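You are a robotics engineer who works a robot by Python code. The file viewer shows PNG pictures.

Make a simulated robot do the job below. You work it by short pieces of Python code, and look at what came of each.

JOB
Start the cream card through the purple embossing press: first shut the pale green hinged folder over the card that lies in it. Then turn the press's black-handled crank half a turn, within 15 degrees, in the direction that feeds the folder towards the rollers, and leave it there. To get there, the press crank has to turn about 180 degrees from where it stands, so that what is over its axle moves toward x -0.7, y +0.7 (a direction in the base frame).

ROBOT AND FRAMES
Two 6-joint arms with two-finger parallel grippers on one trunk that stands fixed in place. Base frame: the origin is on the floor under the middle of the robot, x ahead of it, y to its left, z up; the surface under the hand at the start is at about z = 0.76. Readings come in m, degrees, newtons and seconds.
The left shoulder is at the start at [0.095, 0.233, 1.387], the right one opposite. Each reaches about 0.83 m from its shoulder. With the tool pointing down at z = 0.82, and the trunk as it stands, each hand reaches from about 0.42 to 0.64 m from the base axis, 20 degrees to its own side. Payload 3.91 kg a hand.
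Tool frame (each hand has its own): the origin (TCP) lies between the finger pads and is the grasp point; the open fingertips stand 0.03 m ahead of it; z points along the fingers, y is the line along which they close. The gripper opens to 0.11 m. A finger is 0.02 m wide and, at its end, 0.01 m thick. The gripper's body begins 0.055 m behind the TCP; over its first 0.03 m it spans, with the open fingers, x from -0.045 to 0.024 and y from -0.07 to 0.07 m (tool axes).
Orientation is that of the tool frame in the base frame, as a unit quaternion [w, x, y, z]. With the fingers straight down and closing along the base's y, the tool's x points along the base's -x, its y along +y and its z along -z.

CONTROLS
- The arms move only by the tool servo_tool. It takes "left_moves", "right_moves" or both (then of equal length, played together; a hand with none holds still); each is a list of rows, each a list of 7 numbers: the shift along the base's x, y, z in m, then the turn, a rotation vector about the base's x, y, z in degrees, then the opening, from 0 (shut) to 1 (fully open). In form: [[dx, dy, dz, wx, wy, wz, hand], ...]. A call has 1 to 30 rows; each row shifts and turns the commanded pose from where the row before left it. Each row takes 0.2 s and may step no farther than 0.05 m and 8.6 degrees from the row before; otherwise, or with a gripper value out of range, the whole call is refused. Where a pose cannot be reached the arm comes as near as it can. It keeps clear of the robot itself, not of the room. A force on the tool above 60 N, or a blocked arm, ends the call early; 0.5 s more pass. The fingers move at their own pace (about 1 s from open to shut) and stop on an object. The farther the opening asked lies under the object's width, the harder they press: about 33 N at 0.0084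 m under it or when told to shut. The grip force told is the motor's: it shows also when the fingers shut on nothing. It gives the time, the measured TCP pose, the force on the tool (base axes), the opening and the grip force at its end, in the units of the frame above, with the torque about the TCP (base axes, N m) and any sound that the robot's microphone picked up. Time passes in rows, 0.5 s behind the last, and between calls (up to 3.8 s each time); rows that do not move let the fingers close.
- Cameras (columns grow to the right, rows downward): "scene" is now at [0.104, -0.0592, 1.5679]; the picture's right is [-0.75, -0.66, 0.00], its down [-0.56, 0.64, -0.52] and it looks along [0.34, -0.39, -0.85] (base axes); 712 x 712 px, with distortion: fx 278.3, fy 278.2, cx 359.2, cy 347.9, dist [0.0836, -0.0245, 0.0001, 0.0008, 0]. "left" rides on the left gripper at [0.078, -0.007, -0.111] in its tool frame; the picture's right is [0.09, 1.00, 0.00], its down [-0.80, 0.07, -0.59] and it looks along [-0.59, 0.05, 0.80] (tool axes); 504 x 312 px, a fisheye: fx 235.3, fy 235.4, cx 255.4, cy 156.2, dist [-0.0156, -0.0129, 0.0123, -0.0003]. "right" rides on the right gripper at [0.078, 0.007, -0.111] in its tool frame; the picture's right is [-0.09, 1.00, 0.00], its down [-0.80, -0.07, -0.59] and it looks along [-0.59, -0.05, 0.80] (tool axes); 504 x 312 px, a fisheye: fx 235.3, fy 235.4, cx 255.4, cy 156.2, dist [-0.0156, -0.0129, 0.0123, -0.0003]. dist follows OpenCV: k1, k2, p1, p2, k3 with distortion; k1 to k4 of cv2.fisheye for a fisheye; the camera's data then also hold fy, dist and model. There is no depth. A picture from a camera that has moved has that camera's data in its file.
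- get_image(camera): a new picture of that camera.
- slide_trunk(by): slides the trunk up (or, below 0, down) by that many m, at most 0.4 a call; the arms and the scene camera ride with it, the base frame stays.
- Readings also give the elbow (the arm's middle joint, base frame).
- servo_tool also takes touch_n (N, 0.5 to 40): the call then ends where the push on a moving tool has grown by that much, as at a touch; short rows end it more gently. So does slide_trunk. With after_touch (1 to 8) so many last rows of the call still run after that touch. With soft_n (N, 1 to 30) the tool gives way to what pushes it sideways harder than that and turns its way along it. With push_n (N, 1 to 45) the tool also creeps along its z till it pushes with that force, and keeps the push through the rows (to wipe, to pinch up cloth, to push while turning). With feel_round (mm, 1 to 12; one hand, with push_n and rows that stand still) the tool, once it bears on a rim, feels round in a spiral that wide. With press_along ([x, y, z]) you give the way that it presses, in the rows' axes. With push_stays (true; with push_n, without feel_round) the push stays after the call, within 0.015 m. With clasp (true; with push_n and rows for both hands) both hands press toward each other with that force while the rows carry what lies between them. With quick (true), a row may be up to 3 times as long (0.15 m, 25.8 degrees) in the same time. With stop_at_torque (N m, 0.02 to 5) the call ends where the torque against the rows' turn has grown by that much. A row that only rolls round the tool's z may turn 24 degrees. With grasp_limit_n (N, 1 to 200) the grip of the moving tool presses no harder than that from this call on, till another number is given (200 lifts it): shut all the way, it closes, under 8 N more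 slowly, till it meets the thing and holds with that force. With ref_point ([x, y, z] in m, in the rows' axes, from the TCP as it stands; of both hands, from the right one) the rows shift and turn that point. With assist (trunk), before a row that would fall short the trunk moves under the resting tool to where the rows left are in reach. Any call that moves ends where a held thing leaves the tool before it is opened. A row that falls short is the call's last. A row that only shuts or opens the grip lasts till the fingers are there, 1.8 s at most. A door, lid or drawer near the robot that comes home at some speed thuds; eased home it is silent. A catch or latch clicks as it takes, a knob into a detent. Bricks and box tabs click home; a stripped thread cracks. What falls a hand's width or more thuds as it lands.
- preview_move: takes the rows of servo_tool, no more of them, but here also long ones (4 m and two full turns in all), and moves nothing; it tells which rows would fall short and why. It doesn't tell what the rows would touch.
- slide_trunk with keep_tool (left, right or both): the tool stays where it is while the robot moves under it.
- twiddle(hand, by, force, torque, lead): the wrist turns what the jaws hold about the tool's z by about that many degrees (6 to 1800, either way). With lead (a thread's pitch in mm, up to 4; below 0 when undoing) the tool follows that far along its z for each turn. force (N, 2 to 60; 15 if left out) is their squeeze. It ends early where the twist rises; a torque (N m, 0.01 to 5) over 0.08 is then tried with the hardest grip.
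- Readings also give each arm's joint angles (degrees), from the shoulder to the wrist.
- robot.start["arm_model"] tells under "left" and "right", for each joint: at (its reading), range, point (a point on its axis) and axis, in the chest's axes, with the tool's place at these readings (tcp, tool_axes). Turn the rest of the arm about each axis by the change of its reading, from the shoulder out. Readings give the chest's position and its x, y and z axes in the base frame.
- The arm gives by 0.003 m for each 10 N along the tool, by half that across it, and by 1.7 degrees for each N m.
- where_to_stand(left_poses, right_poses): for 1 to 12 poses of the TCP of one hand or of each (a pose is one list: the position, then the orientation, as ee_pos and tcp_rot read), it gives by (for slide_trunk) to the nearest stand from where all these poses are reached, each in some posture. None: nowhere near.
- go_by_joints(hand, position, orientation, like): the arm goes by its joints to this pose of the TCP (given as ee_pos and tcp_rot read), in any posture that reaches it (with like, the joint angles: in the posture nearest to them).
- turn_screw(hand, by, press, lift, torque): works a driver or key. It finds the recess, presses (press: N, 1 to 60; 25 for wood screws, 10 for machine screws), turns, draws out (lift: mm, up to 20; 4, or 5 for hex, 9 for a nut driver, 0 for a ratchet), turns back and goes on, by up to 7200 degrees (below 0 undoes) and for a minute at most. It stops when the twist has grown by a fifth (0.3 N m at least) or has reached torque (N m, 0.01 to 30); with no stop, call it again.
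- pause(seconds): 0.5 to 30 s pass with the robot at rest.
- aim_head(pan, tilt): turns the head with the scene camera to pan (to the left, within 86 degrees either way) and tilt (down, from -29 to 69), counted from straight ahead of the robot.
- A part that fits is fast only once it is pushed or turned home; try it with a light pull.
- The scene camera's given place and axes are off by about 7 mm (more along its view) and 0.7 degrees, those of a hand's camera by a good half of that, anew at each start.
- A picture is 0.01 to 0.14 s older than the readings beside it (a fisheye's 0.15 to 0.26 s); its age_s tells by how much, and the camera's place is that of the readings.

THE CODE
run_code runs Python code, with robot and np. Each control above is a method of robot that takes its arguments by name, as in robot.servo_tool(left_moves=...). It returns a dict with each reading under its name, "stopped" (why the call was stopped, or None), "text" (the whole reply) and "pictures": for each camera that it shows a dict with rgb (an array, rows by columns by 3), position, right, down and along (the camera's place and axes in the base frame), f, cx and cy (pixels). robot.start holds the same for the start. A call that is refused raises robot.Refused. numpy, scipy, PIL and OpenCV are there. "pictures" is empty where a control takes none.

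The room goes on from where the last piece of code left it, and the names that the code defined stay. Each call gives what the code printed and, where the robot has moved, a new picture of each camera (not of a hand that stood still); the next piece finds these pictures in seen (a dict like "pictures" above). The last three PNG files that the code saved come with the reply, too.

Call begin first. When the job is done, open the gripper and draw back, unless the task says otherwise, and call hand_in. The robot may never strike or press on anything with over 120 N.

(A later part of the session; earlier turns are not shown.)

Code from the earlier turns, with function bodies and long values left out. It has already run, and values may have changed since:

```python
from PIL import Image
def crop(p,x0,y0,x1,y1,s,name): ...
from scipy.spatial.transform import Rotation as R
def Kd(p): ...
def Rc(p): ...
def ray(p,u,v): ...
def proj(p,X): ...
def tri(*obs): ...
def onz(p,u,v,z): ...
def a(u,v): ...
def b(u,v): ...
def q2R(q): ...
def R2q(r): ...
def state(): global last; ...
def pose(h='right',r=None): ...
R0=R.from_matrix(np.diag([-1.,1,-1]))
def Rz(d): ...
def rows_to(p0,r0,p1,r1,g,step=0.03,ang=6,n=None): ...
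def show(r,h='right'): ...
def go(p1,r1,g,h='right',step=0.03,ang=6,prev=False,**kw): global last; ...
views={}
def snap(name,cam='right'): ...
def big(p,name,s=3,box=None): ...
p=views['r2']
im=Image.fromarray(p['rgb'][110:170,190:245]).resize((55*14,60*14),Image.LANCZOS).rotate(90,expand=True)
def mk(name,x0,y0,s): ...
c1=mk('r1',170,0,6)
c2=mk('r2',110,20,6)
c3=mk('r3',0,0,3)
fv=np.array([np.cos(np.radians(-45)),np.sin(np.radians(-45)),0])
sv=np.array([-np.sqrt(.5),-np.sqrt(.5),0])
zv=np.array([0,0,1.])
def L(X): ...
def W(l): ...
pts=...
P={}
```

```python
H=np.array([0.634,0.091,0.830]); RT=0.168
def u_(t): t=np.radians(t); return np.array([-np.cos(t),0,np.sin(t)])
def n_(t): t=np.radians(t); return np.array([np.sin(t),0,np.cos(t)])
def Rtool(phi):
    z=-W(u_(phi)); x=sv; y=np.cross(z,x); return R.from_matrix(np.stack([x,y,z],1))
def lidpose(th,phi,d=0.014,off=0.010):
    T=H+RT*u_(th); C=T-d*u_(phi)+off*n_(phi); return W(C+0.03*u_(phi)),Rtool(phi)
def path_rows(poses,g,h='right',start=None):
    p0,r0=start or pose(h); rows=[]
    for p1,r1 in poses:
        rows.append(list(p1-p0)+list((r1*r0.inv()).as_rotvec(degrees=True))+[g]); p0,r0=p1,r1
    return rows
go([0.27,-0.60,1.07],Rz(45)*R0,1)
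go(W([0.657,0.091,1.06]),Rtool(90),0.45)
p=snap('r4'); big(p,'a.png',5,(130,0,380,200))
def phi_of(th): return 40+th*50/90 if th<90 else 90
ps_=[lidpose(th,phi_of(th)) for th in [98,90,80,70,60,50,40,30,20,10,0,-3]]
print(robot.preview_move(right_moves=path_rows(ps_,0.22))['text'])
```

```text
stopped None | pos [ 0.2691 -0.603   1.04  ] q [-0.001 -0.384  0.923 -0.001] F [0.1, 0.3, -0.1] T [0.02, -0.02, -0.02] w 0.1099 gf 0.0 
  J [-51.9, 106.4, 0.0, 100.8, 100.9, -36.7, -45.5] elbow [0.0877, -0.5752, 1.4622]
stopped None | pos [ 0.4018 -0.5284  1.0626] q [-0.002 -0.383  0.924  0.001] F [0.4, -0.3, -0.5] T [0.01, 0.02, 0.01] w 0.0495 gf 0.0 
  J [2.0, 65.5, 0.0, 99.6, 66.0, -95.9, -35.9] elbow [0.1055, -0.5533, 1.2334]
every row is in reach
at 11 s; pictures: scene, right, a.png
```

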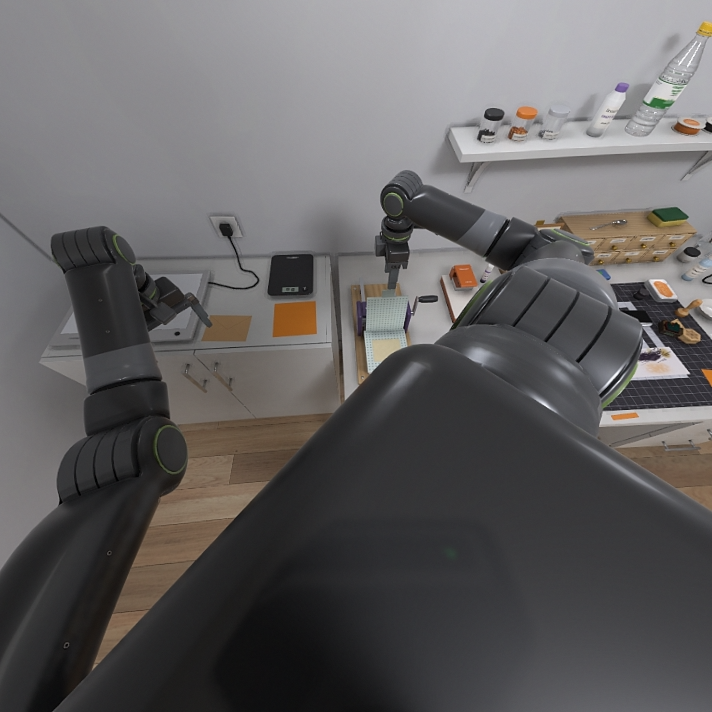

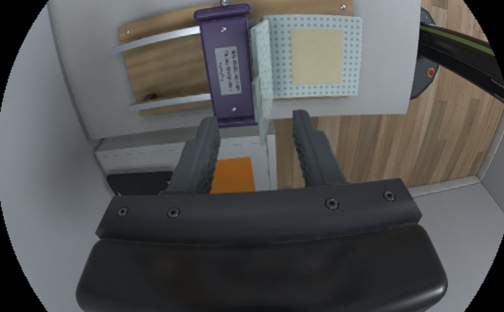

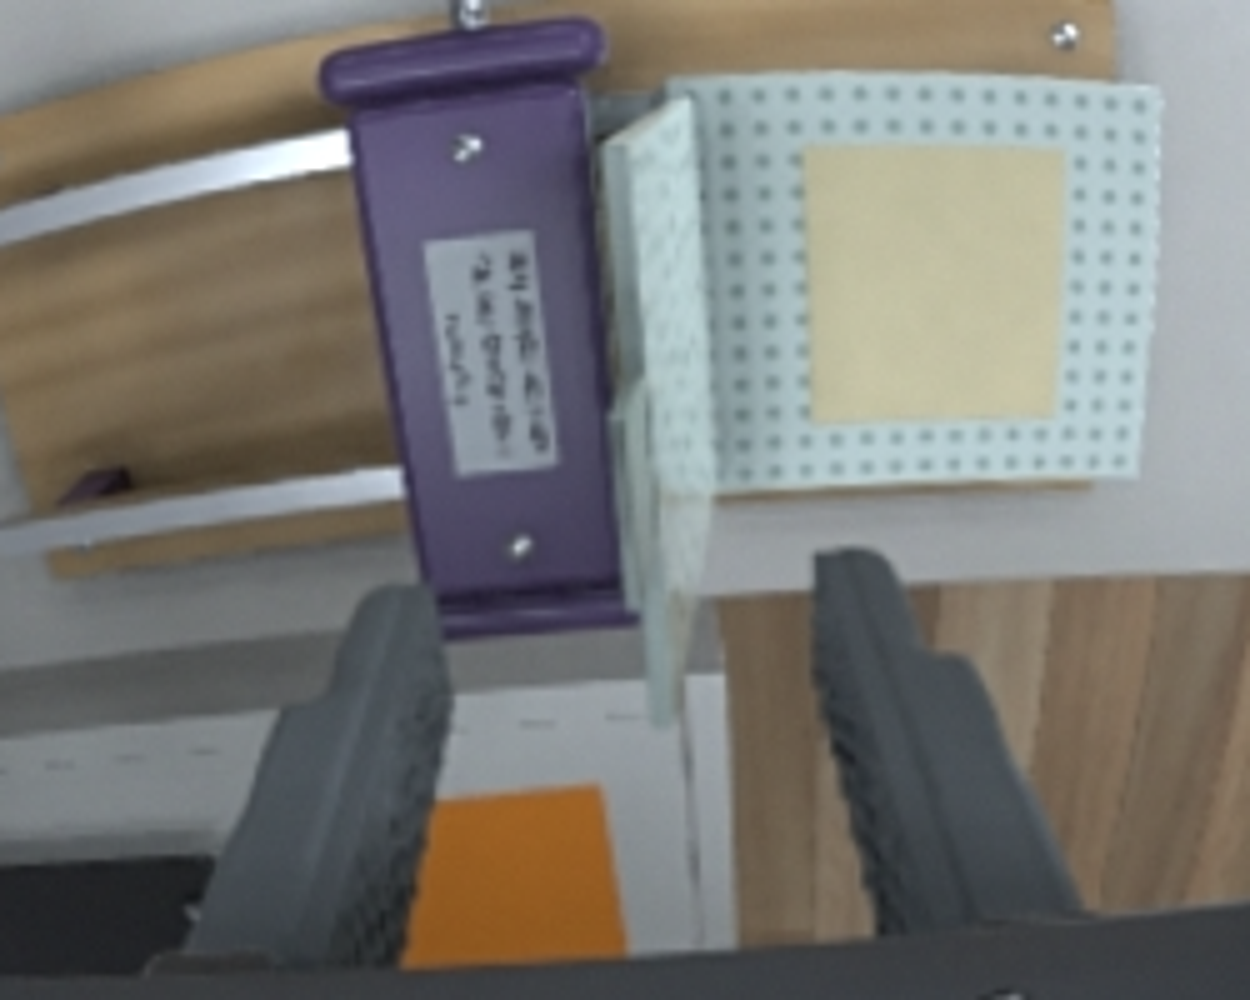

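```python
c4=mk('r4',130,0,5)
for k,v in {'tabR':(c1(397,912),b(478,458),c4(617,418)),'tabL':(c1(582,903),b(582,530),c4(632,612)),
 'lidTR':(c1(210,835),b(380,340),c2(735,695),c4(617,145)),'lidTL':(c1(785,800),b(710,560),c4(662,722)),
 'baseNR':(c1(190,35),c2(1385,357),c4(1160,88)),'baseFR':(c2(833,385),c3(724,382),c4(668,76))}.items():
    X,e=tri(*v); print(k,L(X),e)
p1,r1=lidpose(98,90,d=0.016,off=0.0); print(L(p1))
go(p1,r1,0.45,step=0.01,touch_n=5)
p=snap('r5'); big(p,'a.png',5,(130,0,380,200))
```

```text
tabR [0.6557 0.1081 0.9954] [0.0011, 0.0008, 0.0004]
tabL [0.656  0.073  0.9954] [0.0007, 0.0003, 0.0006]
lidTR [0.6527 0.1496 0.9673] [0.0016, 0.0026, 0.0008, 0.0008]
lidTL [0.6527 0.0301 0.9658] [0.0011, 0.0019, 0.0009]
baseNR [0.4875 0.1562 0.8236] [0.0016, 0.0001, 0.0016]
baseFR [0.6381 0.1562 0.8225] [0.0008, 0.001, 0.0002]
[0.6574 0.091  1.0104]
stopped None | pos [ 0.3999 -0.5293  1.0097] q [-0.002 -0.384  0.923 -0.002] F [0.3, -0.2, 0.5] T [-0.01, 0.01, -0.03] w 0.0495 gf 0.1 
  J [1.0, 58.1, 0.0, 95.5, 57.8, -93.6, -40.3] elbow [0.1043, -0.532, 1.1939]
at 13 s; pictures: scene, right, a.png
```

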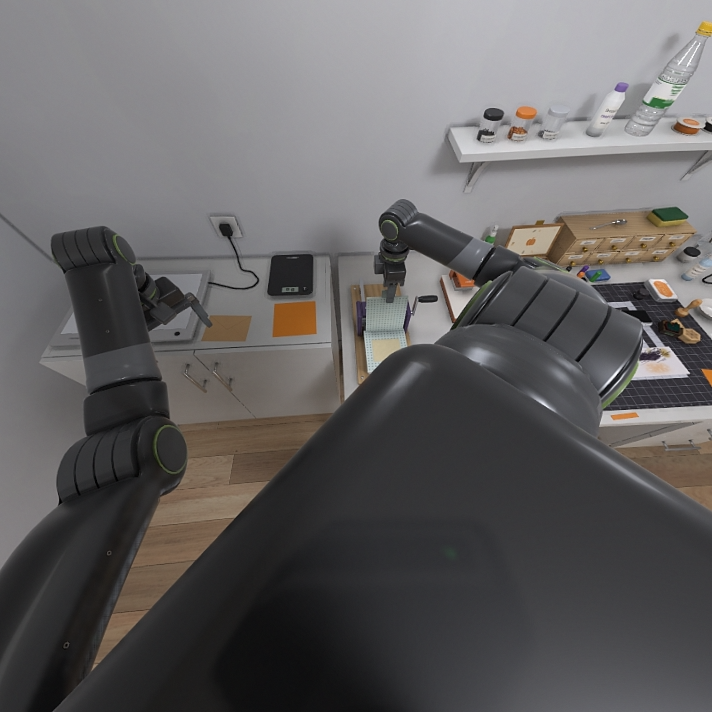

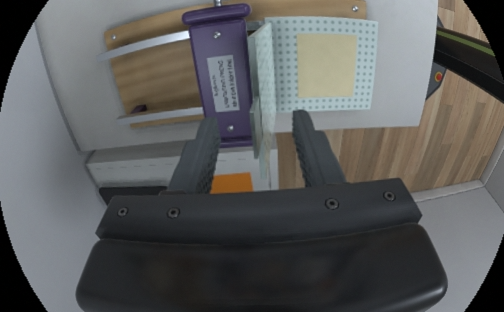

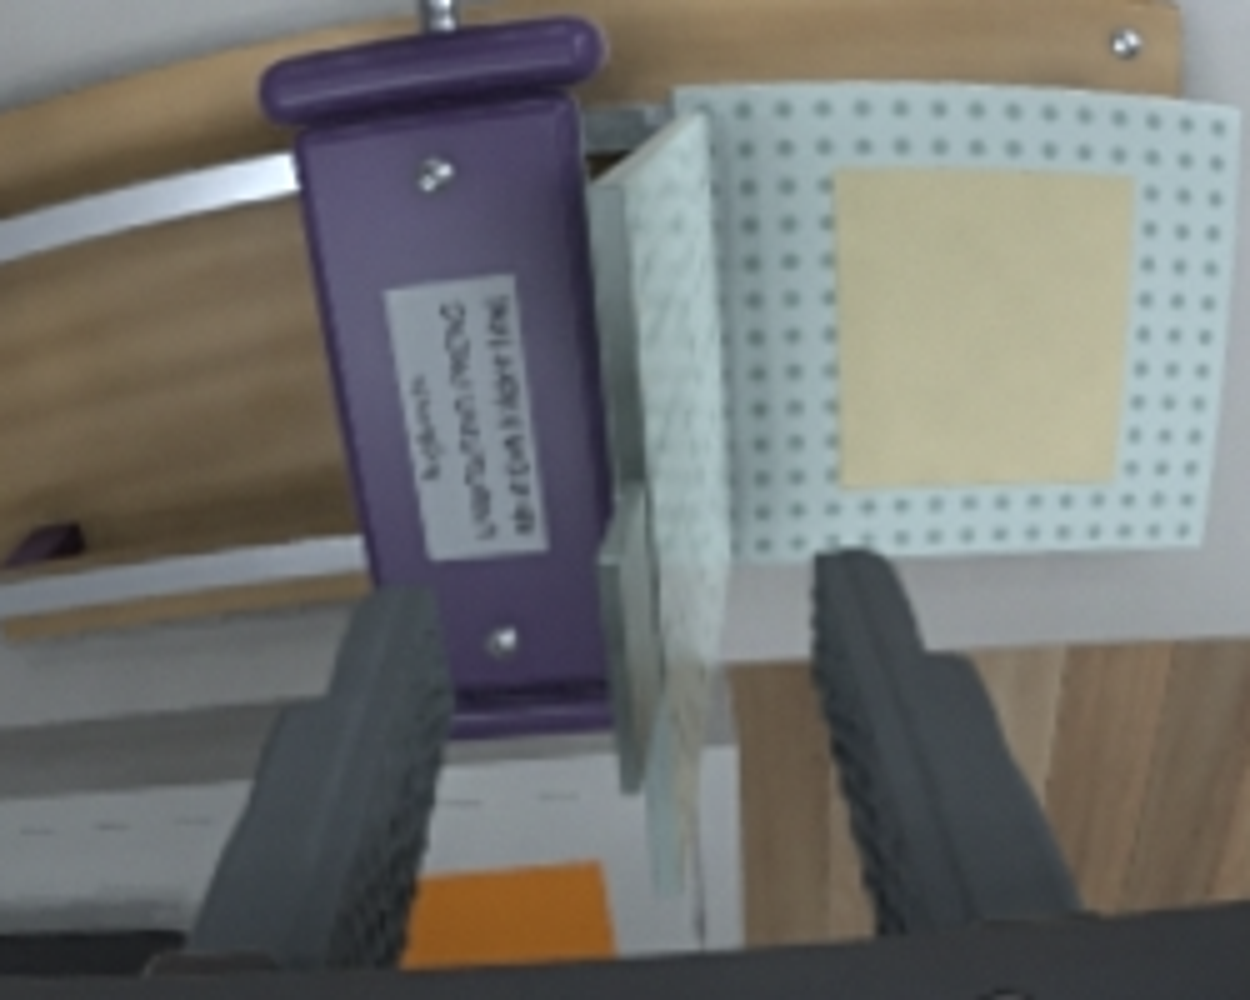

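```python
c5=mk('r5',130,0,5)
for k,v in {'tabR':(c1(397,912),b(478,458),c4(617,418),c5(609,560)),'tabL':(c1(582,903),b(582,530),c4(632,612),c5(631,790)),
 'lidTR':(c1(210,835),b(380,340),c2(735,695),c4(617,145),c5(607,187))}.items():
    X,e=tri(*v); print(k,L(X),e)
p0,r0=pose()
for y in (-1,1):
    for x in (-0.007,0.007):
        print((proj(views['r5'],p0+r0.apply([x,y*0.0247,0.03]))[0]-[130,0]+.5)*5)
G=0.22
last=robot.servo_tool(right_moves=[[0,0,0,0,0,0,G]]*2); show(last)
def arc(t0,t1,step=2.0,**kw):
    global last
    n=int(np.ceil(abs(t1-t0)/step)); ths=np.linspace(t0,t1,n+1)[1:]
    poses=[lidpose(t,phi_of(t),d=0.015,off=0.010*min(1,(98-t)/15)) for t in ths]
    last=robot.servo_tool(right_moves=path_rows(poses,G),**kw); show(last); print('target',poses[-1][0]); print(last['text'][-300:])
arc(98,70,touch_n=6)
p=snap('r6'); big(p,'a.png',5,(130,0,380,200))
```

```text
tabR [0.6558 0.1081 0.9952] [0.0011, 0.0008, 0.0005, 0.0001]
tabL [0.6562 0.073  0.9947] [0.0006, 0.0005, 0.0008, 0.0007]
lidTR [0.6527 0.1495 0.9673] [0.0016, 0.0025, 0.0009, 0.0007, 0.0005]
[445.2439 679.6111]
[428.0327 592.7289]
[793.8567 653.0065]
[792.0595 563.3383]
stopped None | pos [ 0.3998 -0.528   1.0105] q [ 0.003 -0.384  0.923  0.001] F [0.3, -0.3, 0.6] T [0.0, 0.01, 0.01] w 0.025 gf 0.1 
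  J [0.5, 58.4, 0.0, 95.5, 58.5, -92.9, -40.3] elbow [0.1016, -0.5327, 1.1977]
stopped None | pos [ 0.3464 -0.4756  1.0055] q [ 0.038 -0.378  0.921 -0.092] F [-0.4, 0.7, 0.0] T [-0.01, 0.01, 0.01] w 0.025 gf 0.1 
  J [-12.9, 56.9, 0.0, 117.3, 44.8, -87.9, -25.2] elbow [0.0359, -0.5284, 1.1893]
target [ 0.3482 -0.4769  1.0045]

right_elbow: [0.0359, -0.5284, 1.1893]
right joints allow a turn about the tool's z of: [190.0, -140.0]
trunk travel left (down, up): [-0.874, 0.066]
chest position: [0.0046, -0.0038, 1.3788]
chest axes: [[1.0, 0.0, -0.0033], [0.0, 1.0, 0.0026], [0.0033, -0.0026, 1.0]]
head pan, tilt: [-48.6, 58.3]
at 18 s; pictures: scene, right, a.png
```

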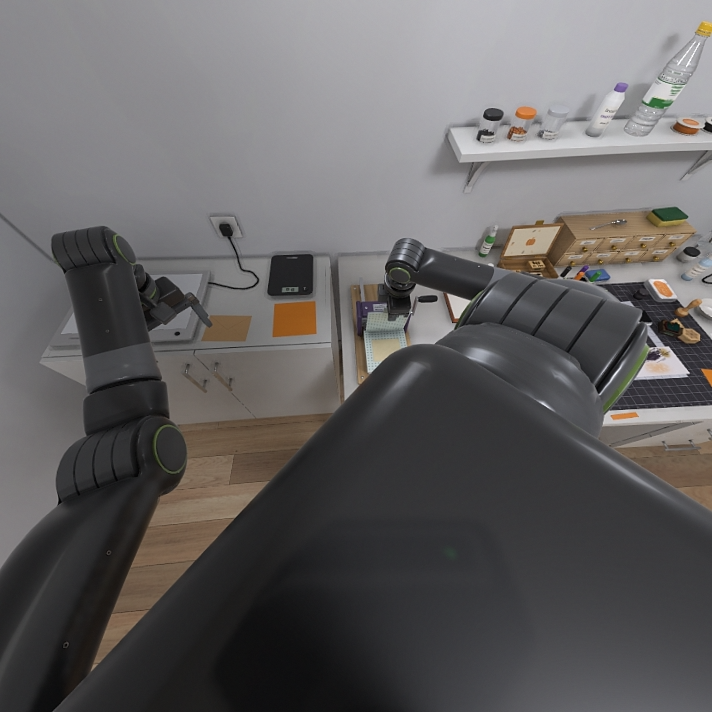

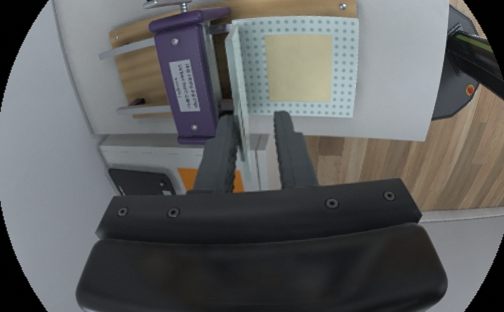

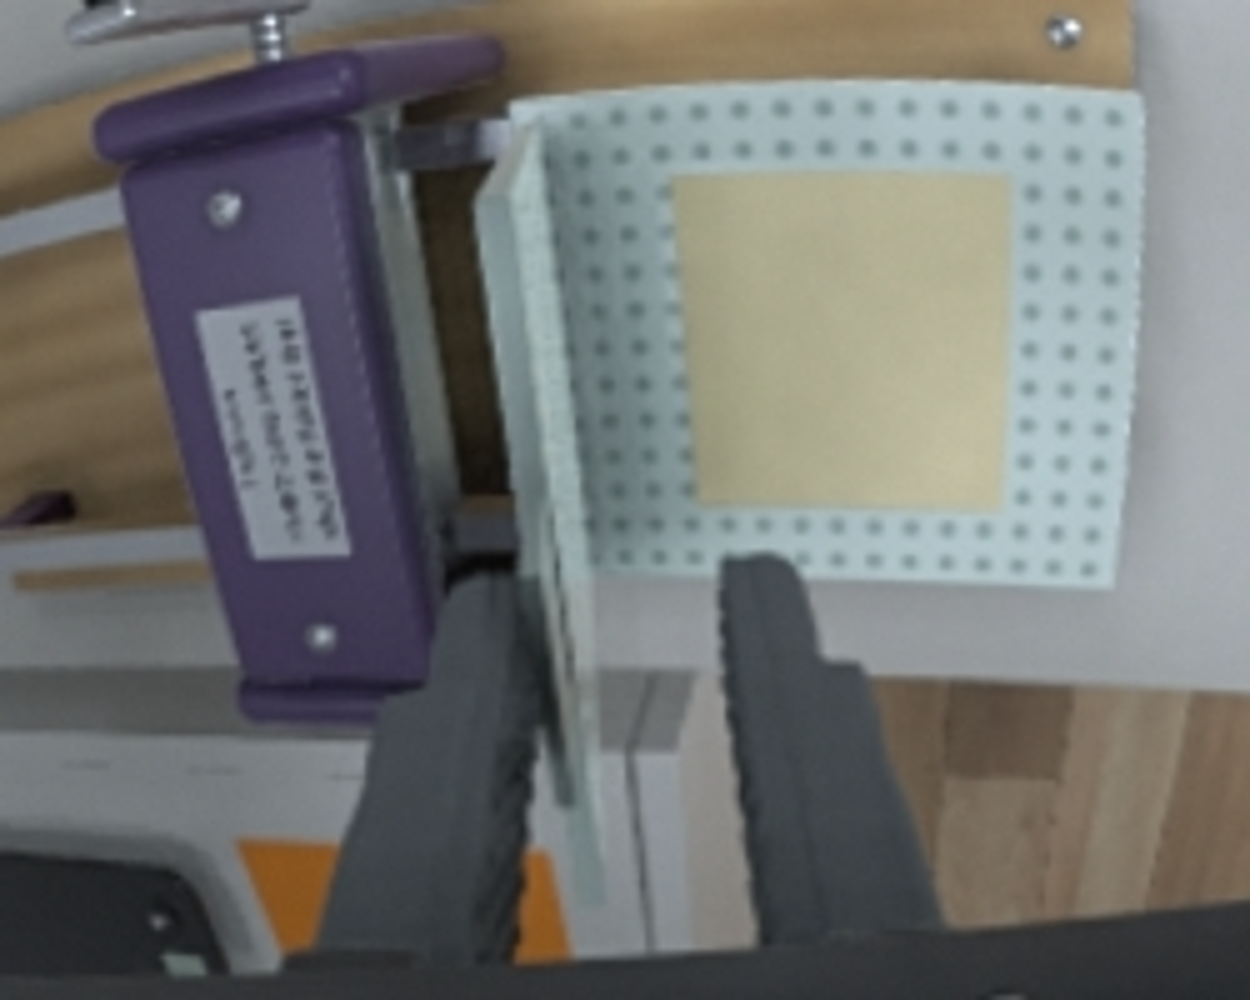

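```python
poses=[lidpose(t,phi_of(t),d=0.015) for t in [60,50,40,30,20,10,0,-4]]
print(robot.preview_move(right_moves=path_rows(poses,G))['text'][:400])
arc(70,40,touch_n=6)
p=snap('r7'); big(p,'a.png',5,(130,0,380,200))
```

```text
every row is in reach
stopped None | pos [ 0.2948 -0.4226  0.9561] q [ 0.089 -0.373  0.896 -0.223] F [-0.9, 0.3, 0.5] T [0.03, 0.0, 0.02] w 0.025 gf 0.4 
  J [-25.8, 31.2, 0.0, 127.4, 5.9, -82.3, -32.6] elbow [-0.0571, -0.412, 1.1065]
target [ 0.2943 -0.423   0.9559]

right_elbow: [-0.0571, -0.412, 1.1065]
right joints allow a turn about the tool's z of: [200.0, -140.0]
trunk travel left (down, up): [-0.874, 0.066]
chest position: [0.0042, -0.0028, 1.3776]
chest axes: [[1.0, 0.0, -0.0028], [0.0, 1.0, 0.0021], [0.0028, -0.0021, 1.0]]
head pan, tilt: [-48.6, 58.3]
at 22 s; pictures: scene, right, a.png
```

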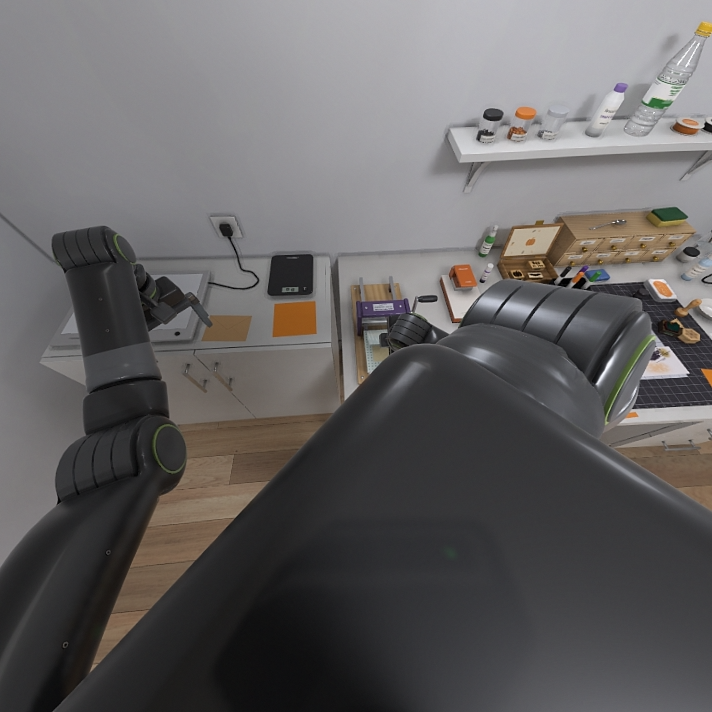

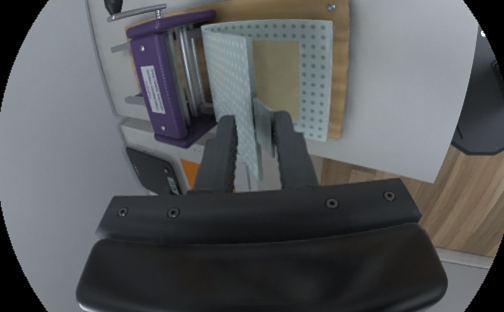

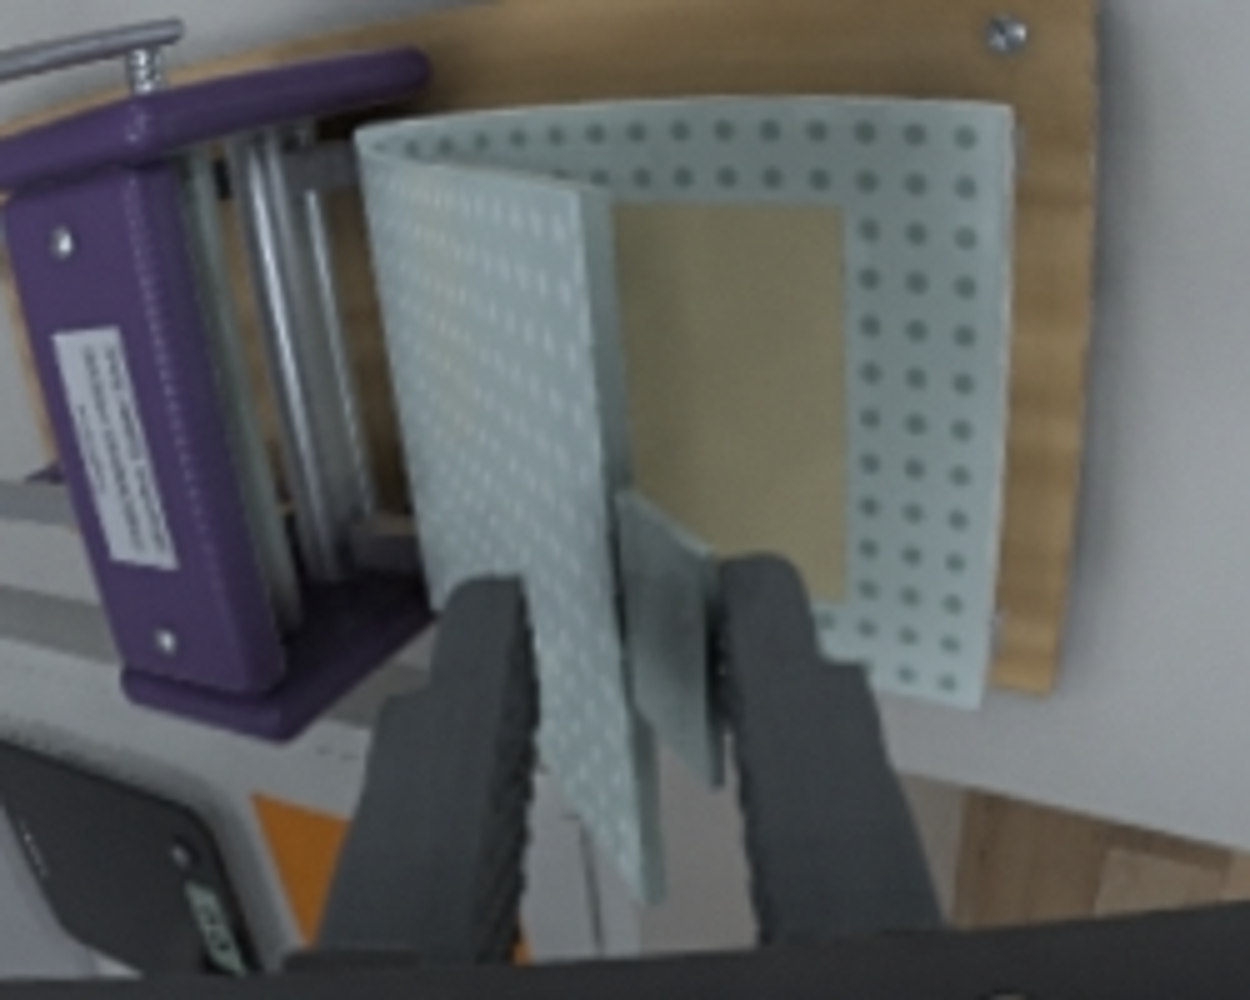

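```python
arc(40,12,touch_n=6)
p=snap('r8'); big(p,'a.png',5,(130,0,380,200))
```

```text
stopped None | pos [ 0.266  -0.3946  0.8818] q [ 0.143 -0.356  0.858 -0.341] F [0.7, 0.9, 0.3] T [-0.03, 0.02, 0.01] w 0.0251 gf 0.1 
  J [-34.7, 8.5, 0.0, 115.1, -25.1, -50.7, -34.8] elbow [-0.111, -0.2747, 1.0833]
target [ 0.2656 -0.3943  0.8827]

right_elbow: [-0.111, -0.2747, 1.0833]
right joints allow a turn about the tool's z of: [200.0, -130.0]
trunk travel left (down, up): [-0.874, 0.066]
chest position: [0.0033, -0.0023, 1.3799]
chest axes: [[1.0, 0.0, -0.0026], [0.0, 1.0, 0.0015], [0.0026, -0.0015, 1.0]]
head pan, tilt: [-48.6, 58.3]
at 26 s; pictures: scene, right, a.png
```

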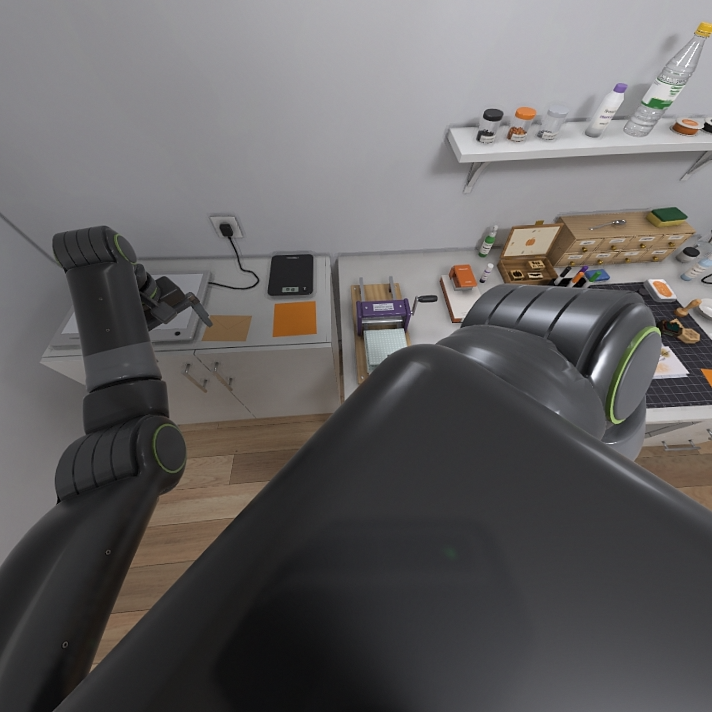

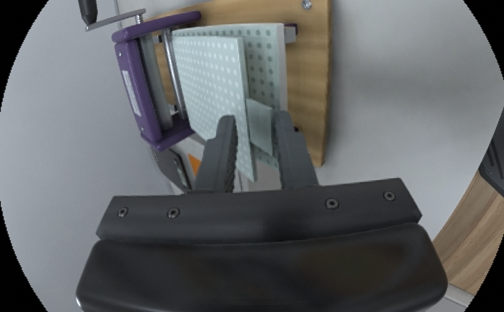

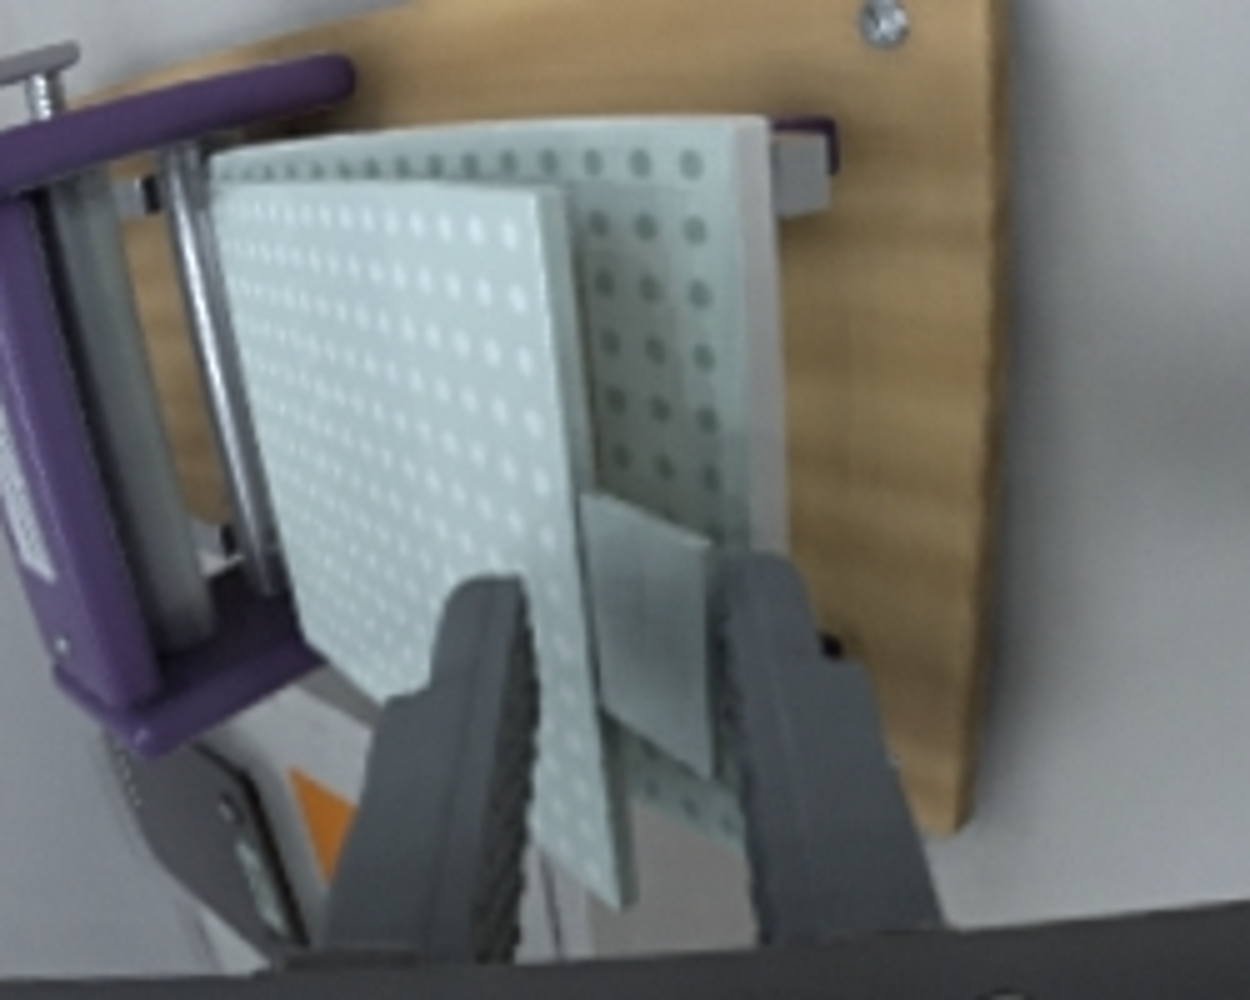

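```python
arc(12,-0.5,step=1.0,touch_n=4)
print(last['text'])
p=snap('r9'); big(p,'a.png',5,(130,0,380,200))
```

```text
stopped None | pos [ 0.2611 -0.3908  0.8455] q [ 0.163 -0.345  0.837 -0.391] F [-0.5, -0.3, -0.3] T [0.01, 0.0, 0.05] w 0.025 gf 0.2 
  J [-34.7, 4.3, 0.0, 104.6, -42.6, -37.9, -21.9] elbow [-0.1085, -0.2479, 1.0828]
target [ 0.2615 -0.3902  0.8458]
right_elbow: [-0.1085, -0.2479, 1.0828]
right joints allow a turn about the tool's z of: [190.0, -150.0]
trunk travel left (down, up): [-0.874, 0.066]
chest position: [0.0033, -0.0024, 1.3799]
chest axes: [[1.0, 0.0, -0.0026], [0.0, 1.0, 0.0015], [0.0026, -0.0015, 1.0]]
head pan, tilt: [-48.6, 58.3]
clock: 29.1
left_ee_pos: [0.5965, -0.0662, 1.0952]
left_tcp_rot: [0.0, -0.001, 1.0, 0.001]
left_force: [0.1, 0.1, 0.4]
left_wrist_torque: [0.0, 0.01, 0.02]
left_gripper_width: 0.1099
left_grasp_force: 0.2
left_joint angles: [58.2, -21.4, 0.0, 54.1, -5.9, -109.8, 27.9]
left_elbow: [0.3498, 0.066, 1.2091]
right_ee_pos: [0.2611, -0.3908, 0.8455]
right_tcp_rot: [0.163, -0.345, 0.837, -0.391]
right_force: [-0.5, -0.3, -0.3]
right_wrist_torque: [0.01, 0.0, 0.05]
right_gripper_width: 0.025
right_grasp_force: 0.2
right_joint angles: [-34.7, 4.3, 0.0, 104.6, -42.6, -37.9, -21.9]
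right_elbow: [-0.1085, -0.2479, 1.0828]
right joints allow a turn about the tool's z of: [190.0, -150.0]
trunk travel left (down, up): [-0.874, 0.066]
chest position: [0.0033, -0.0024, 1.3799]
chest axes: [[1.0, 0.0, -0.0026], [0.0, 1.0, 0.0015], [0.0026, -0.0015, 1.0]]
head pan, tilt: [-48.6, 58.3]
at 29 s; pictures: scene, right, a.png
```

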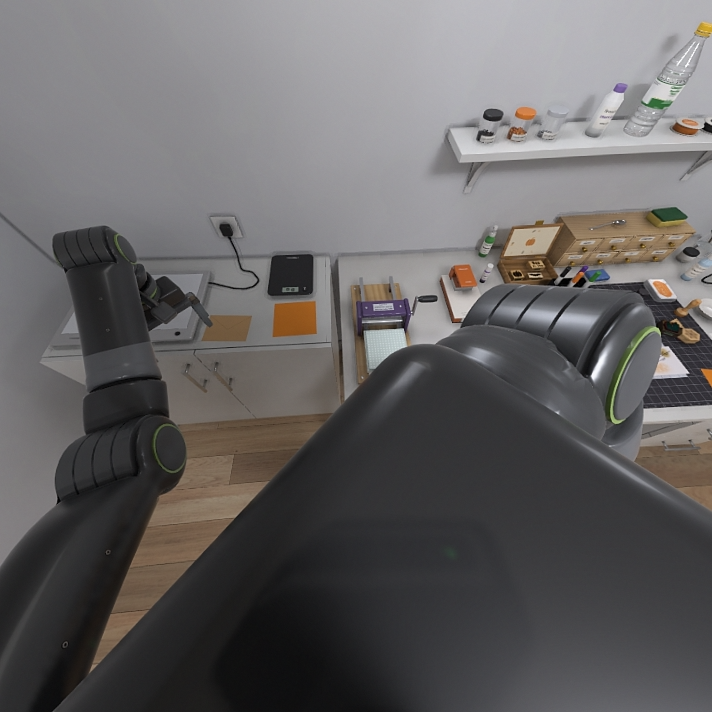

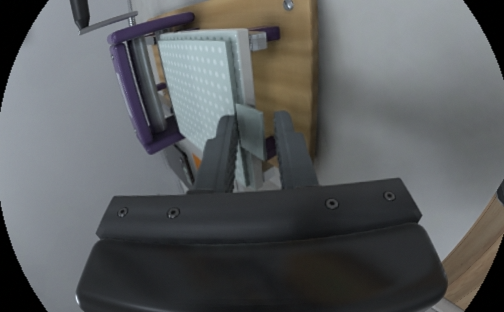

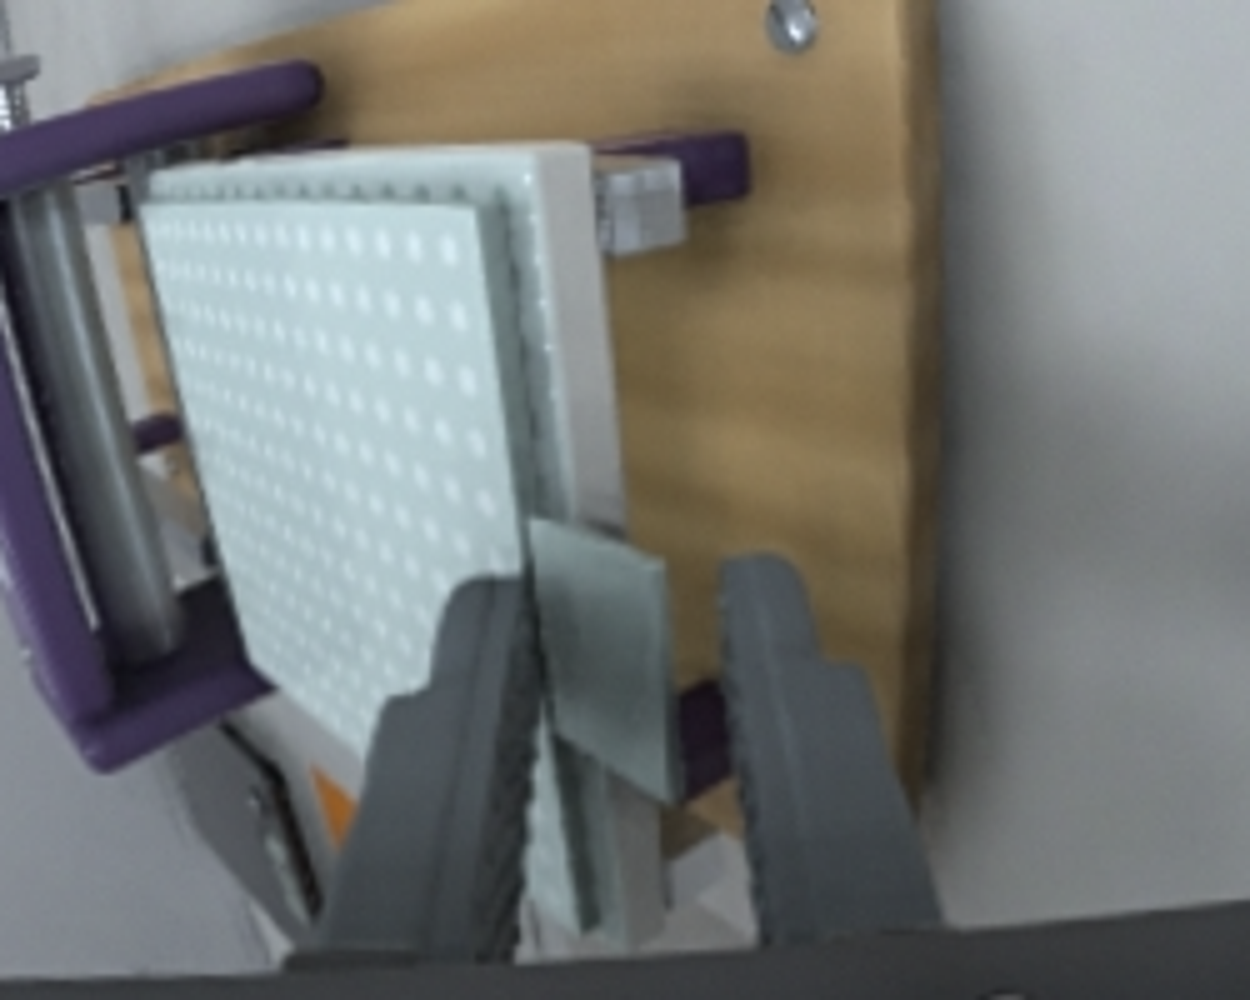

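```python
last=robot.servo_tool(right_moves=[[0,0,0,0,0,0,0.42]]); show(last)
p0,r0=pose()
go(p0+W(u_(35))*0.04,r0,0.42,step=0.008,touch_n=4)
p=snap('r10'); big(p,'a.png',5,(130,0,380,200))
p0,r0=pose()
tg=[(W([0.45,0.091,0.94]),Rtool(50)),(W([0.52,0.13,0.98]),Rtool(75)),(W([0.60,0.20,0.99]),Rtool(90))]
print(robot.preview_move(right_moves=path_rows(tg,0.42))['text'][:400])
```

```text
stopped None | pos [ 0.2614 -0.3908  0.8454] q [ 0.165 -0.346  0.835 -0.394] F [-0.2, -0.9, 0.3] T [0.01, 0.02, -0.01] w 0.0465 gf 0.0 
  J [-34.7, 4.1, 0.0, 104.4, -43.5, -37.5, -21.2] elbow [-0.1081, -0.2476, 1.0822]
stopped None | pos [ 0.2377 -0.3675  0.8696] q [ 0.163 -0.345  0.836 -0.394] F [0.4, 0.4, 0.8] T [-0.02, 0.0, -0.01] w 0.0465 gf 0.0 
  J [-40.2, -0.8, 0.0, 111.0, -44.2, -36.6, -25.7] elbow [-0.1339, -0.2132, 1.0972]
every row is in reach
at 32 s; pictures: scene, right, a.png
```

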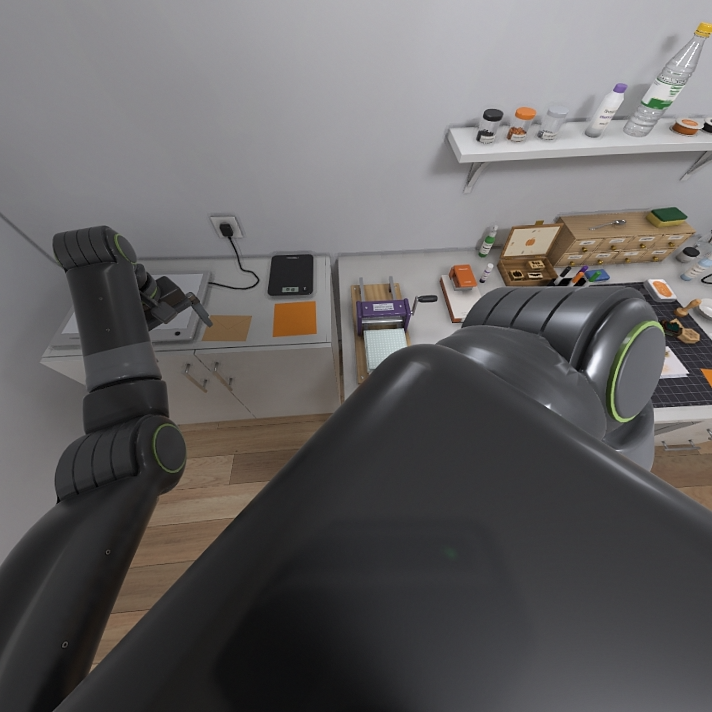

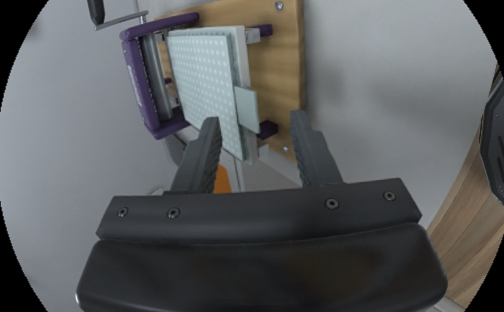

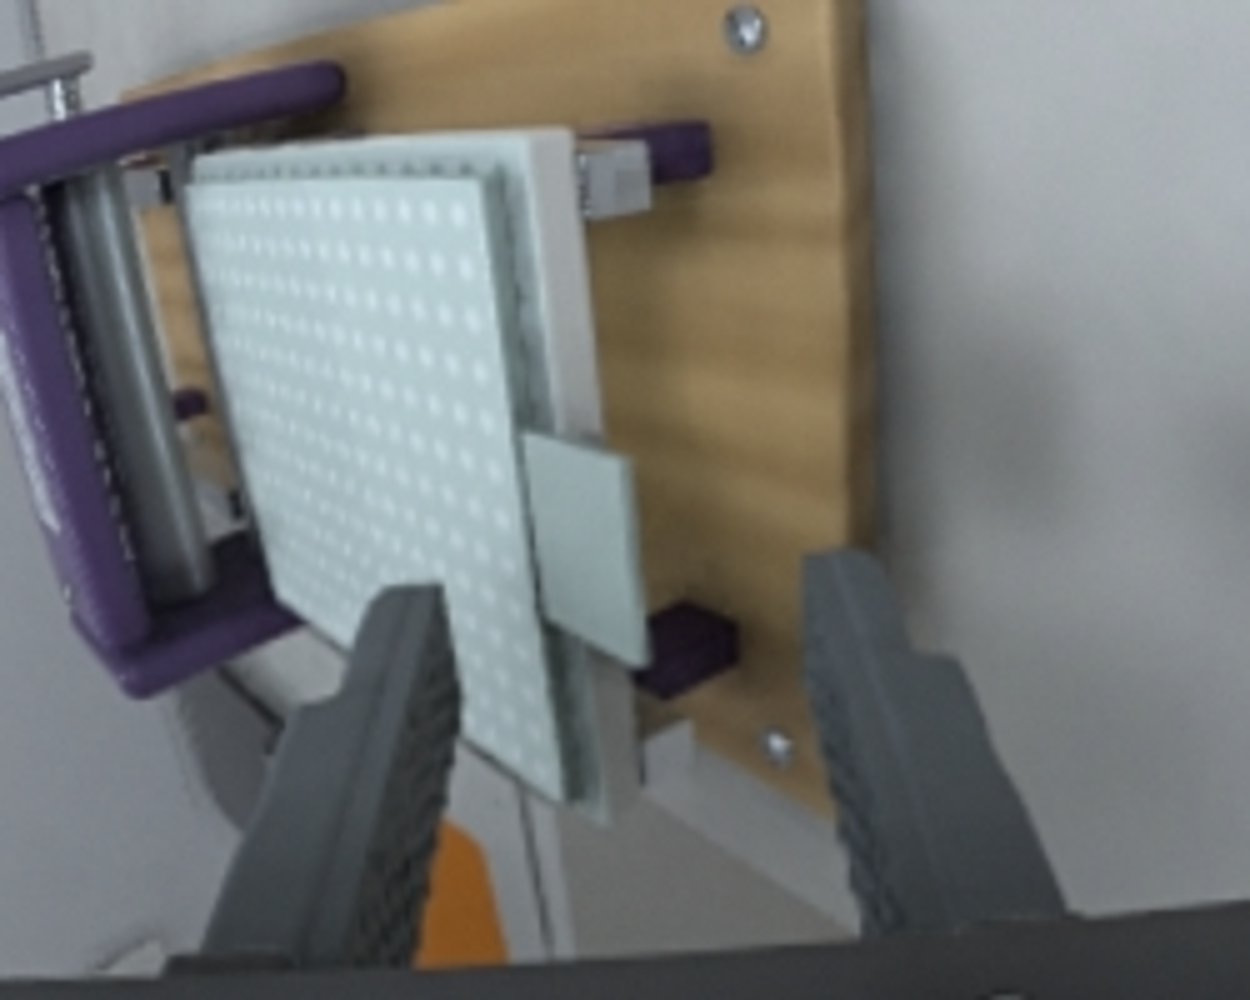

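```python
p0,r0=pose()
go(p0+[0,0,0.06],r0,0.42,step=0.015)
go(W([0.52,0.13,0.98]),Rtool(75),0.42,step=0.02,ang=5)
go(W([0.60,0.20,0.98]),Rtool(90),0.8,step=0.02,ang=5)
p=snap('r11'); big(p,'a.png',5,(110,0,360,200))
def Rpsi(psi,roll=0):
    a=np.radians(psi); z=-np.cos(a)*zv-np.sin(a)*sv; x=np.cos(a)*sv-np.sin(a)*zv
    return R.from_rotvec(sv*np.radians(roll))*R.from_matrix(np.stack([x,np.cross(z,x),z],1))
for psi in (0,15,30):
    tg=[(W([0.687,0.235,0.98]),Rpsi(psi))]+[(W([0.687-0.063*np.sin(t),0.235,0.865+0.063*np.cos(t)]),Rpsi(psi)) for t in np.radians(np.arange(0,181,20))]
    print(psi,robot.preview_move(right_moves=path_rows(tg,0.42))['text'][:600])
```

```text
stopped None | pos [ 0.2389 -0.3687  0.9294] q [ 0.164 -0.346  0.835 -0.394] F [0.4, -0.1, 0.6] T [0.0, -0.01, 0.02] w 0.0465 gf 0.2 
  J [-43.1, -0.7, 0.0, 123.9, -35.5, -44.0, -36.6] elbow [-0.149, -0.2121, 1.1099]
stopped None | pos [ 0.2755 -0.4586  0.979 ] q [ 0.048 -0.38   0.916 -0.12 ] F [0.7, 0.5, -0.1] T [0.0, 0.0, -0.04] w 0.0465 gf 0.0 
  J [-27.6, 54.5, 0.0, 126.0, 33.9, -80.4, -21.4] elbow [-0.0332, -0.5109, 1.199]
stopped None | pos [ 0.2837 -0.5662  0.9798] q [ 0.    -0.382  0.924  0.001] F [1.2, -0.1, 0.2] T [-0.03, -0.04, 0.01] w 0.0877 gf 0.0 
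  J [-25.3, 72.1, 0.0, 101.0, 69.0, -68.8, -40.4] elbow [0.0107, -0.5643, 1.2818]
0 every row is in reach
15 every row is in reach
30 right hand would fall short: row 11 (row 11: the arm is stretched; short by 0.017 m and 0.0 degrees; the last pose is in reach with the trunk moved by -0.15 m; with assist the robot looks for a place from which the rows are in reach)
at 37 s; pictures: scene, right, a.png
```

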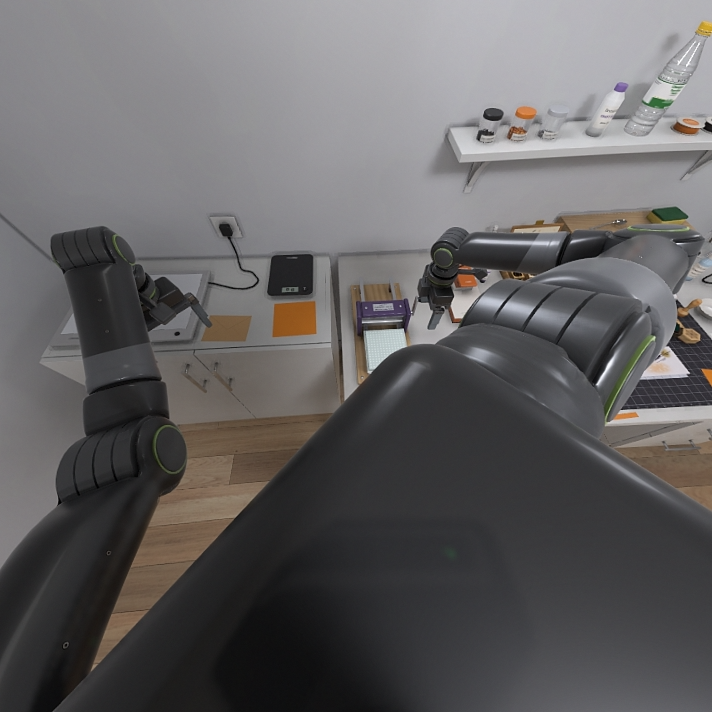

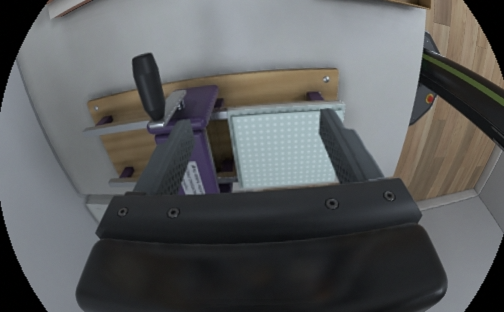

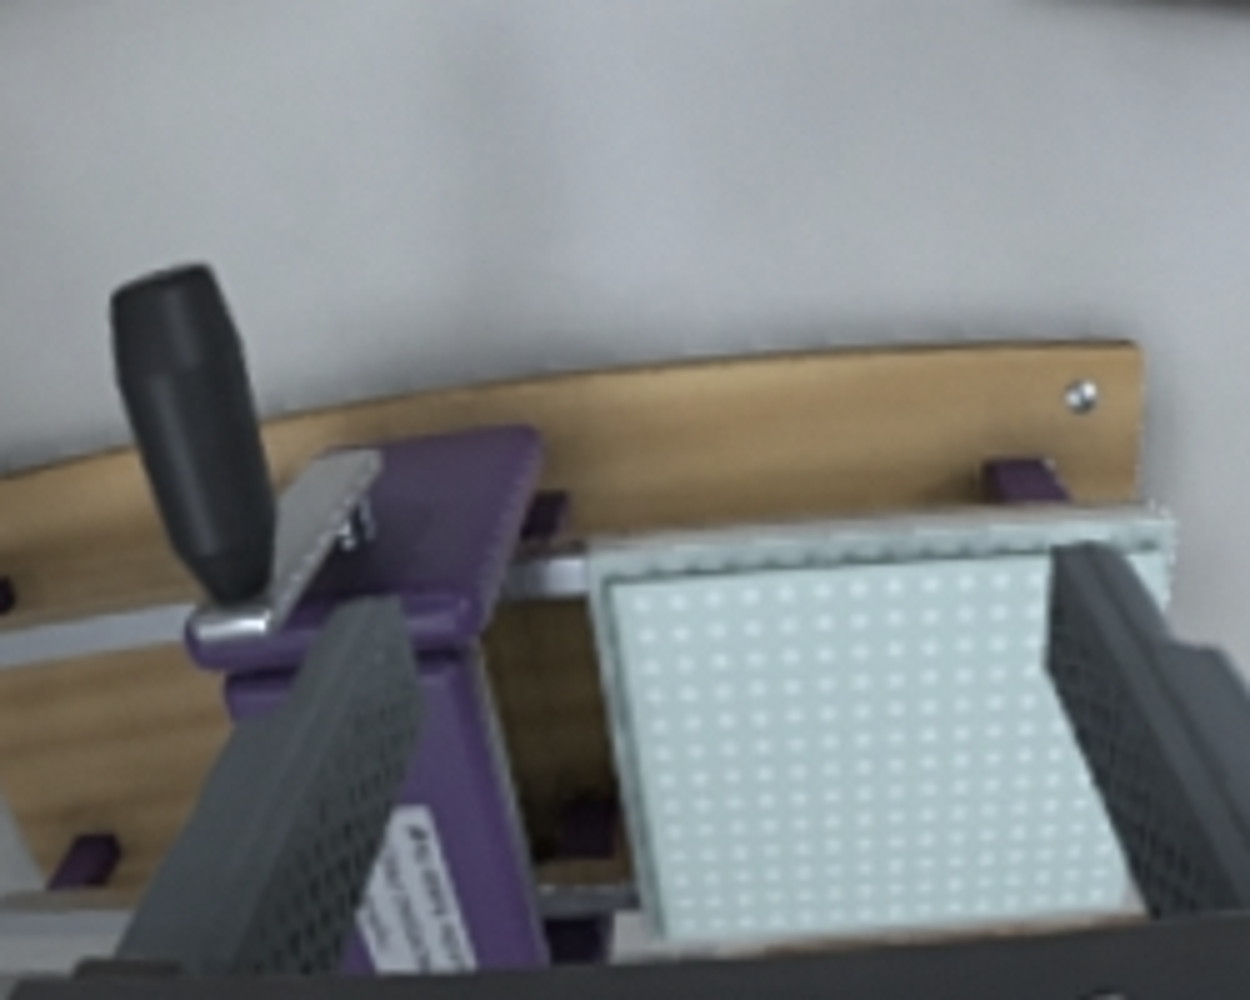

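```python
go(W([0.68,0.29,0.97]),Rpsi(15),0.8,prev=True)
go(W([0.68,0.29,0.97]),Rpsi(15),0.8,step=0.02,ang=5)
p=snap('r12'); big(p,'a.png',6,(140,0,370,190))
last=robot.slide_trunk(by=-0.08,keep_tool='right'); show(last); show(last,'left')
o=go(W([0.687,0.31,0.92]),Rpsi(38),0.8,prev=True)
```

```text
every row is in reach
stopped None | pos [ 0.277  -0.6876  0.9694] q [ 0.12  -0.38   0.916  0.052] F [-0.8, 0.4, 0.5] T [0.0, 0.01, 0.0] w 0.0877 gf 0.0 
  J [-21.8, 73.0, 0.0, 66.8, 100.5, -61.6, -83.3] elbow [0.0226, -0.5688, 1.2806]
stopped None | pos [ 0.2772 -0.6877  0.9682] q [ 0.118 -0.381  0.916  0.05 ] F [0.3, -0.5, -0.3] T [-0.01, 0.01, 0.04] w 0.0877 gf 0.1 
  J [-37.9, 91.1, 0.0, 75.0, 123.1, -53.2, -84.6] elbow [0.0383, -0.5844, 1.3122]
stopped None | pos [ 0.5964 -0.0677  1.0157] q [ 0.    -0.001  1.     0.001] F [0.2, 0.4, 0.1] T [0.0, 0.05, 0.03] w 0.1099 gf 0.2 
  J [58.0, -21.3, 0.0, 54.9, -5.9, -110.3, 27.7] elbow [0.3477, 0.0674, 1.1254]
every row is in reach
at 41 s; pictures: scene, right, left, a.png
```

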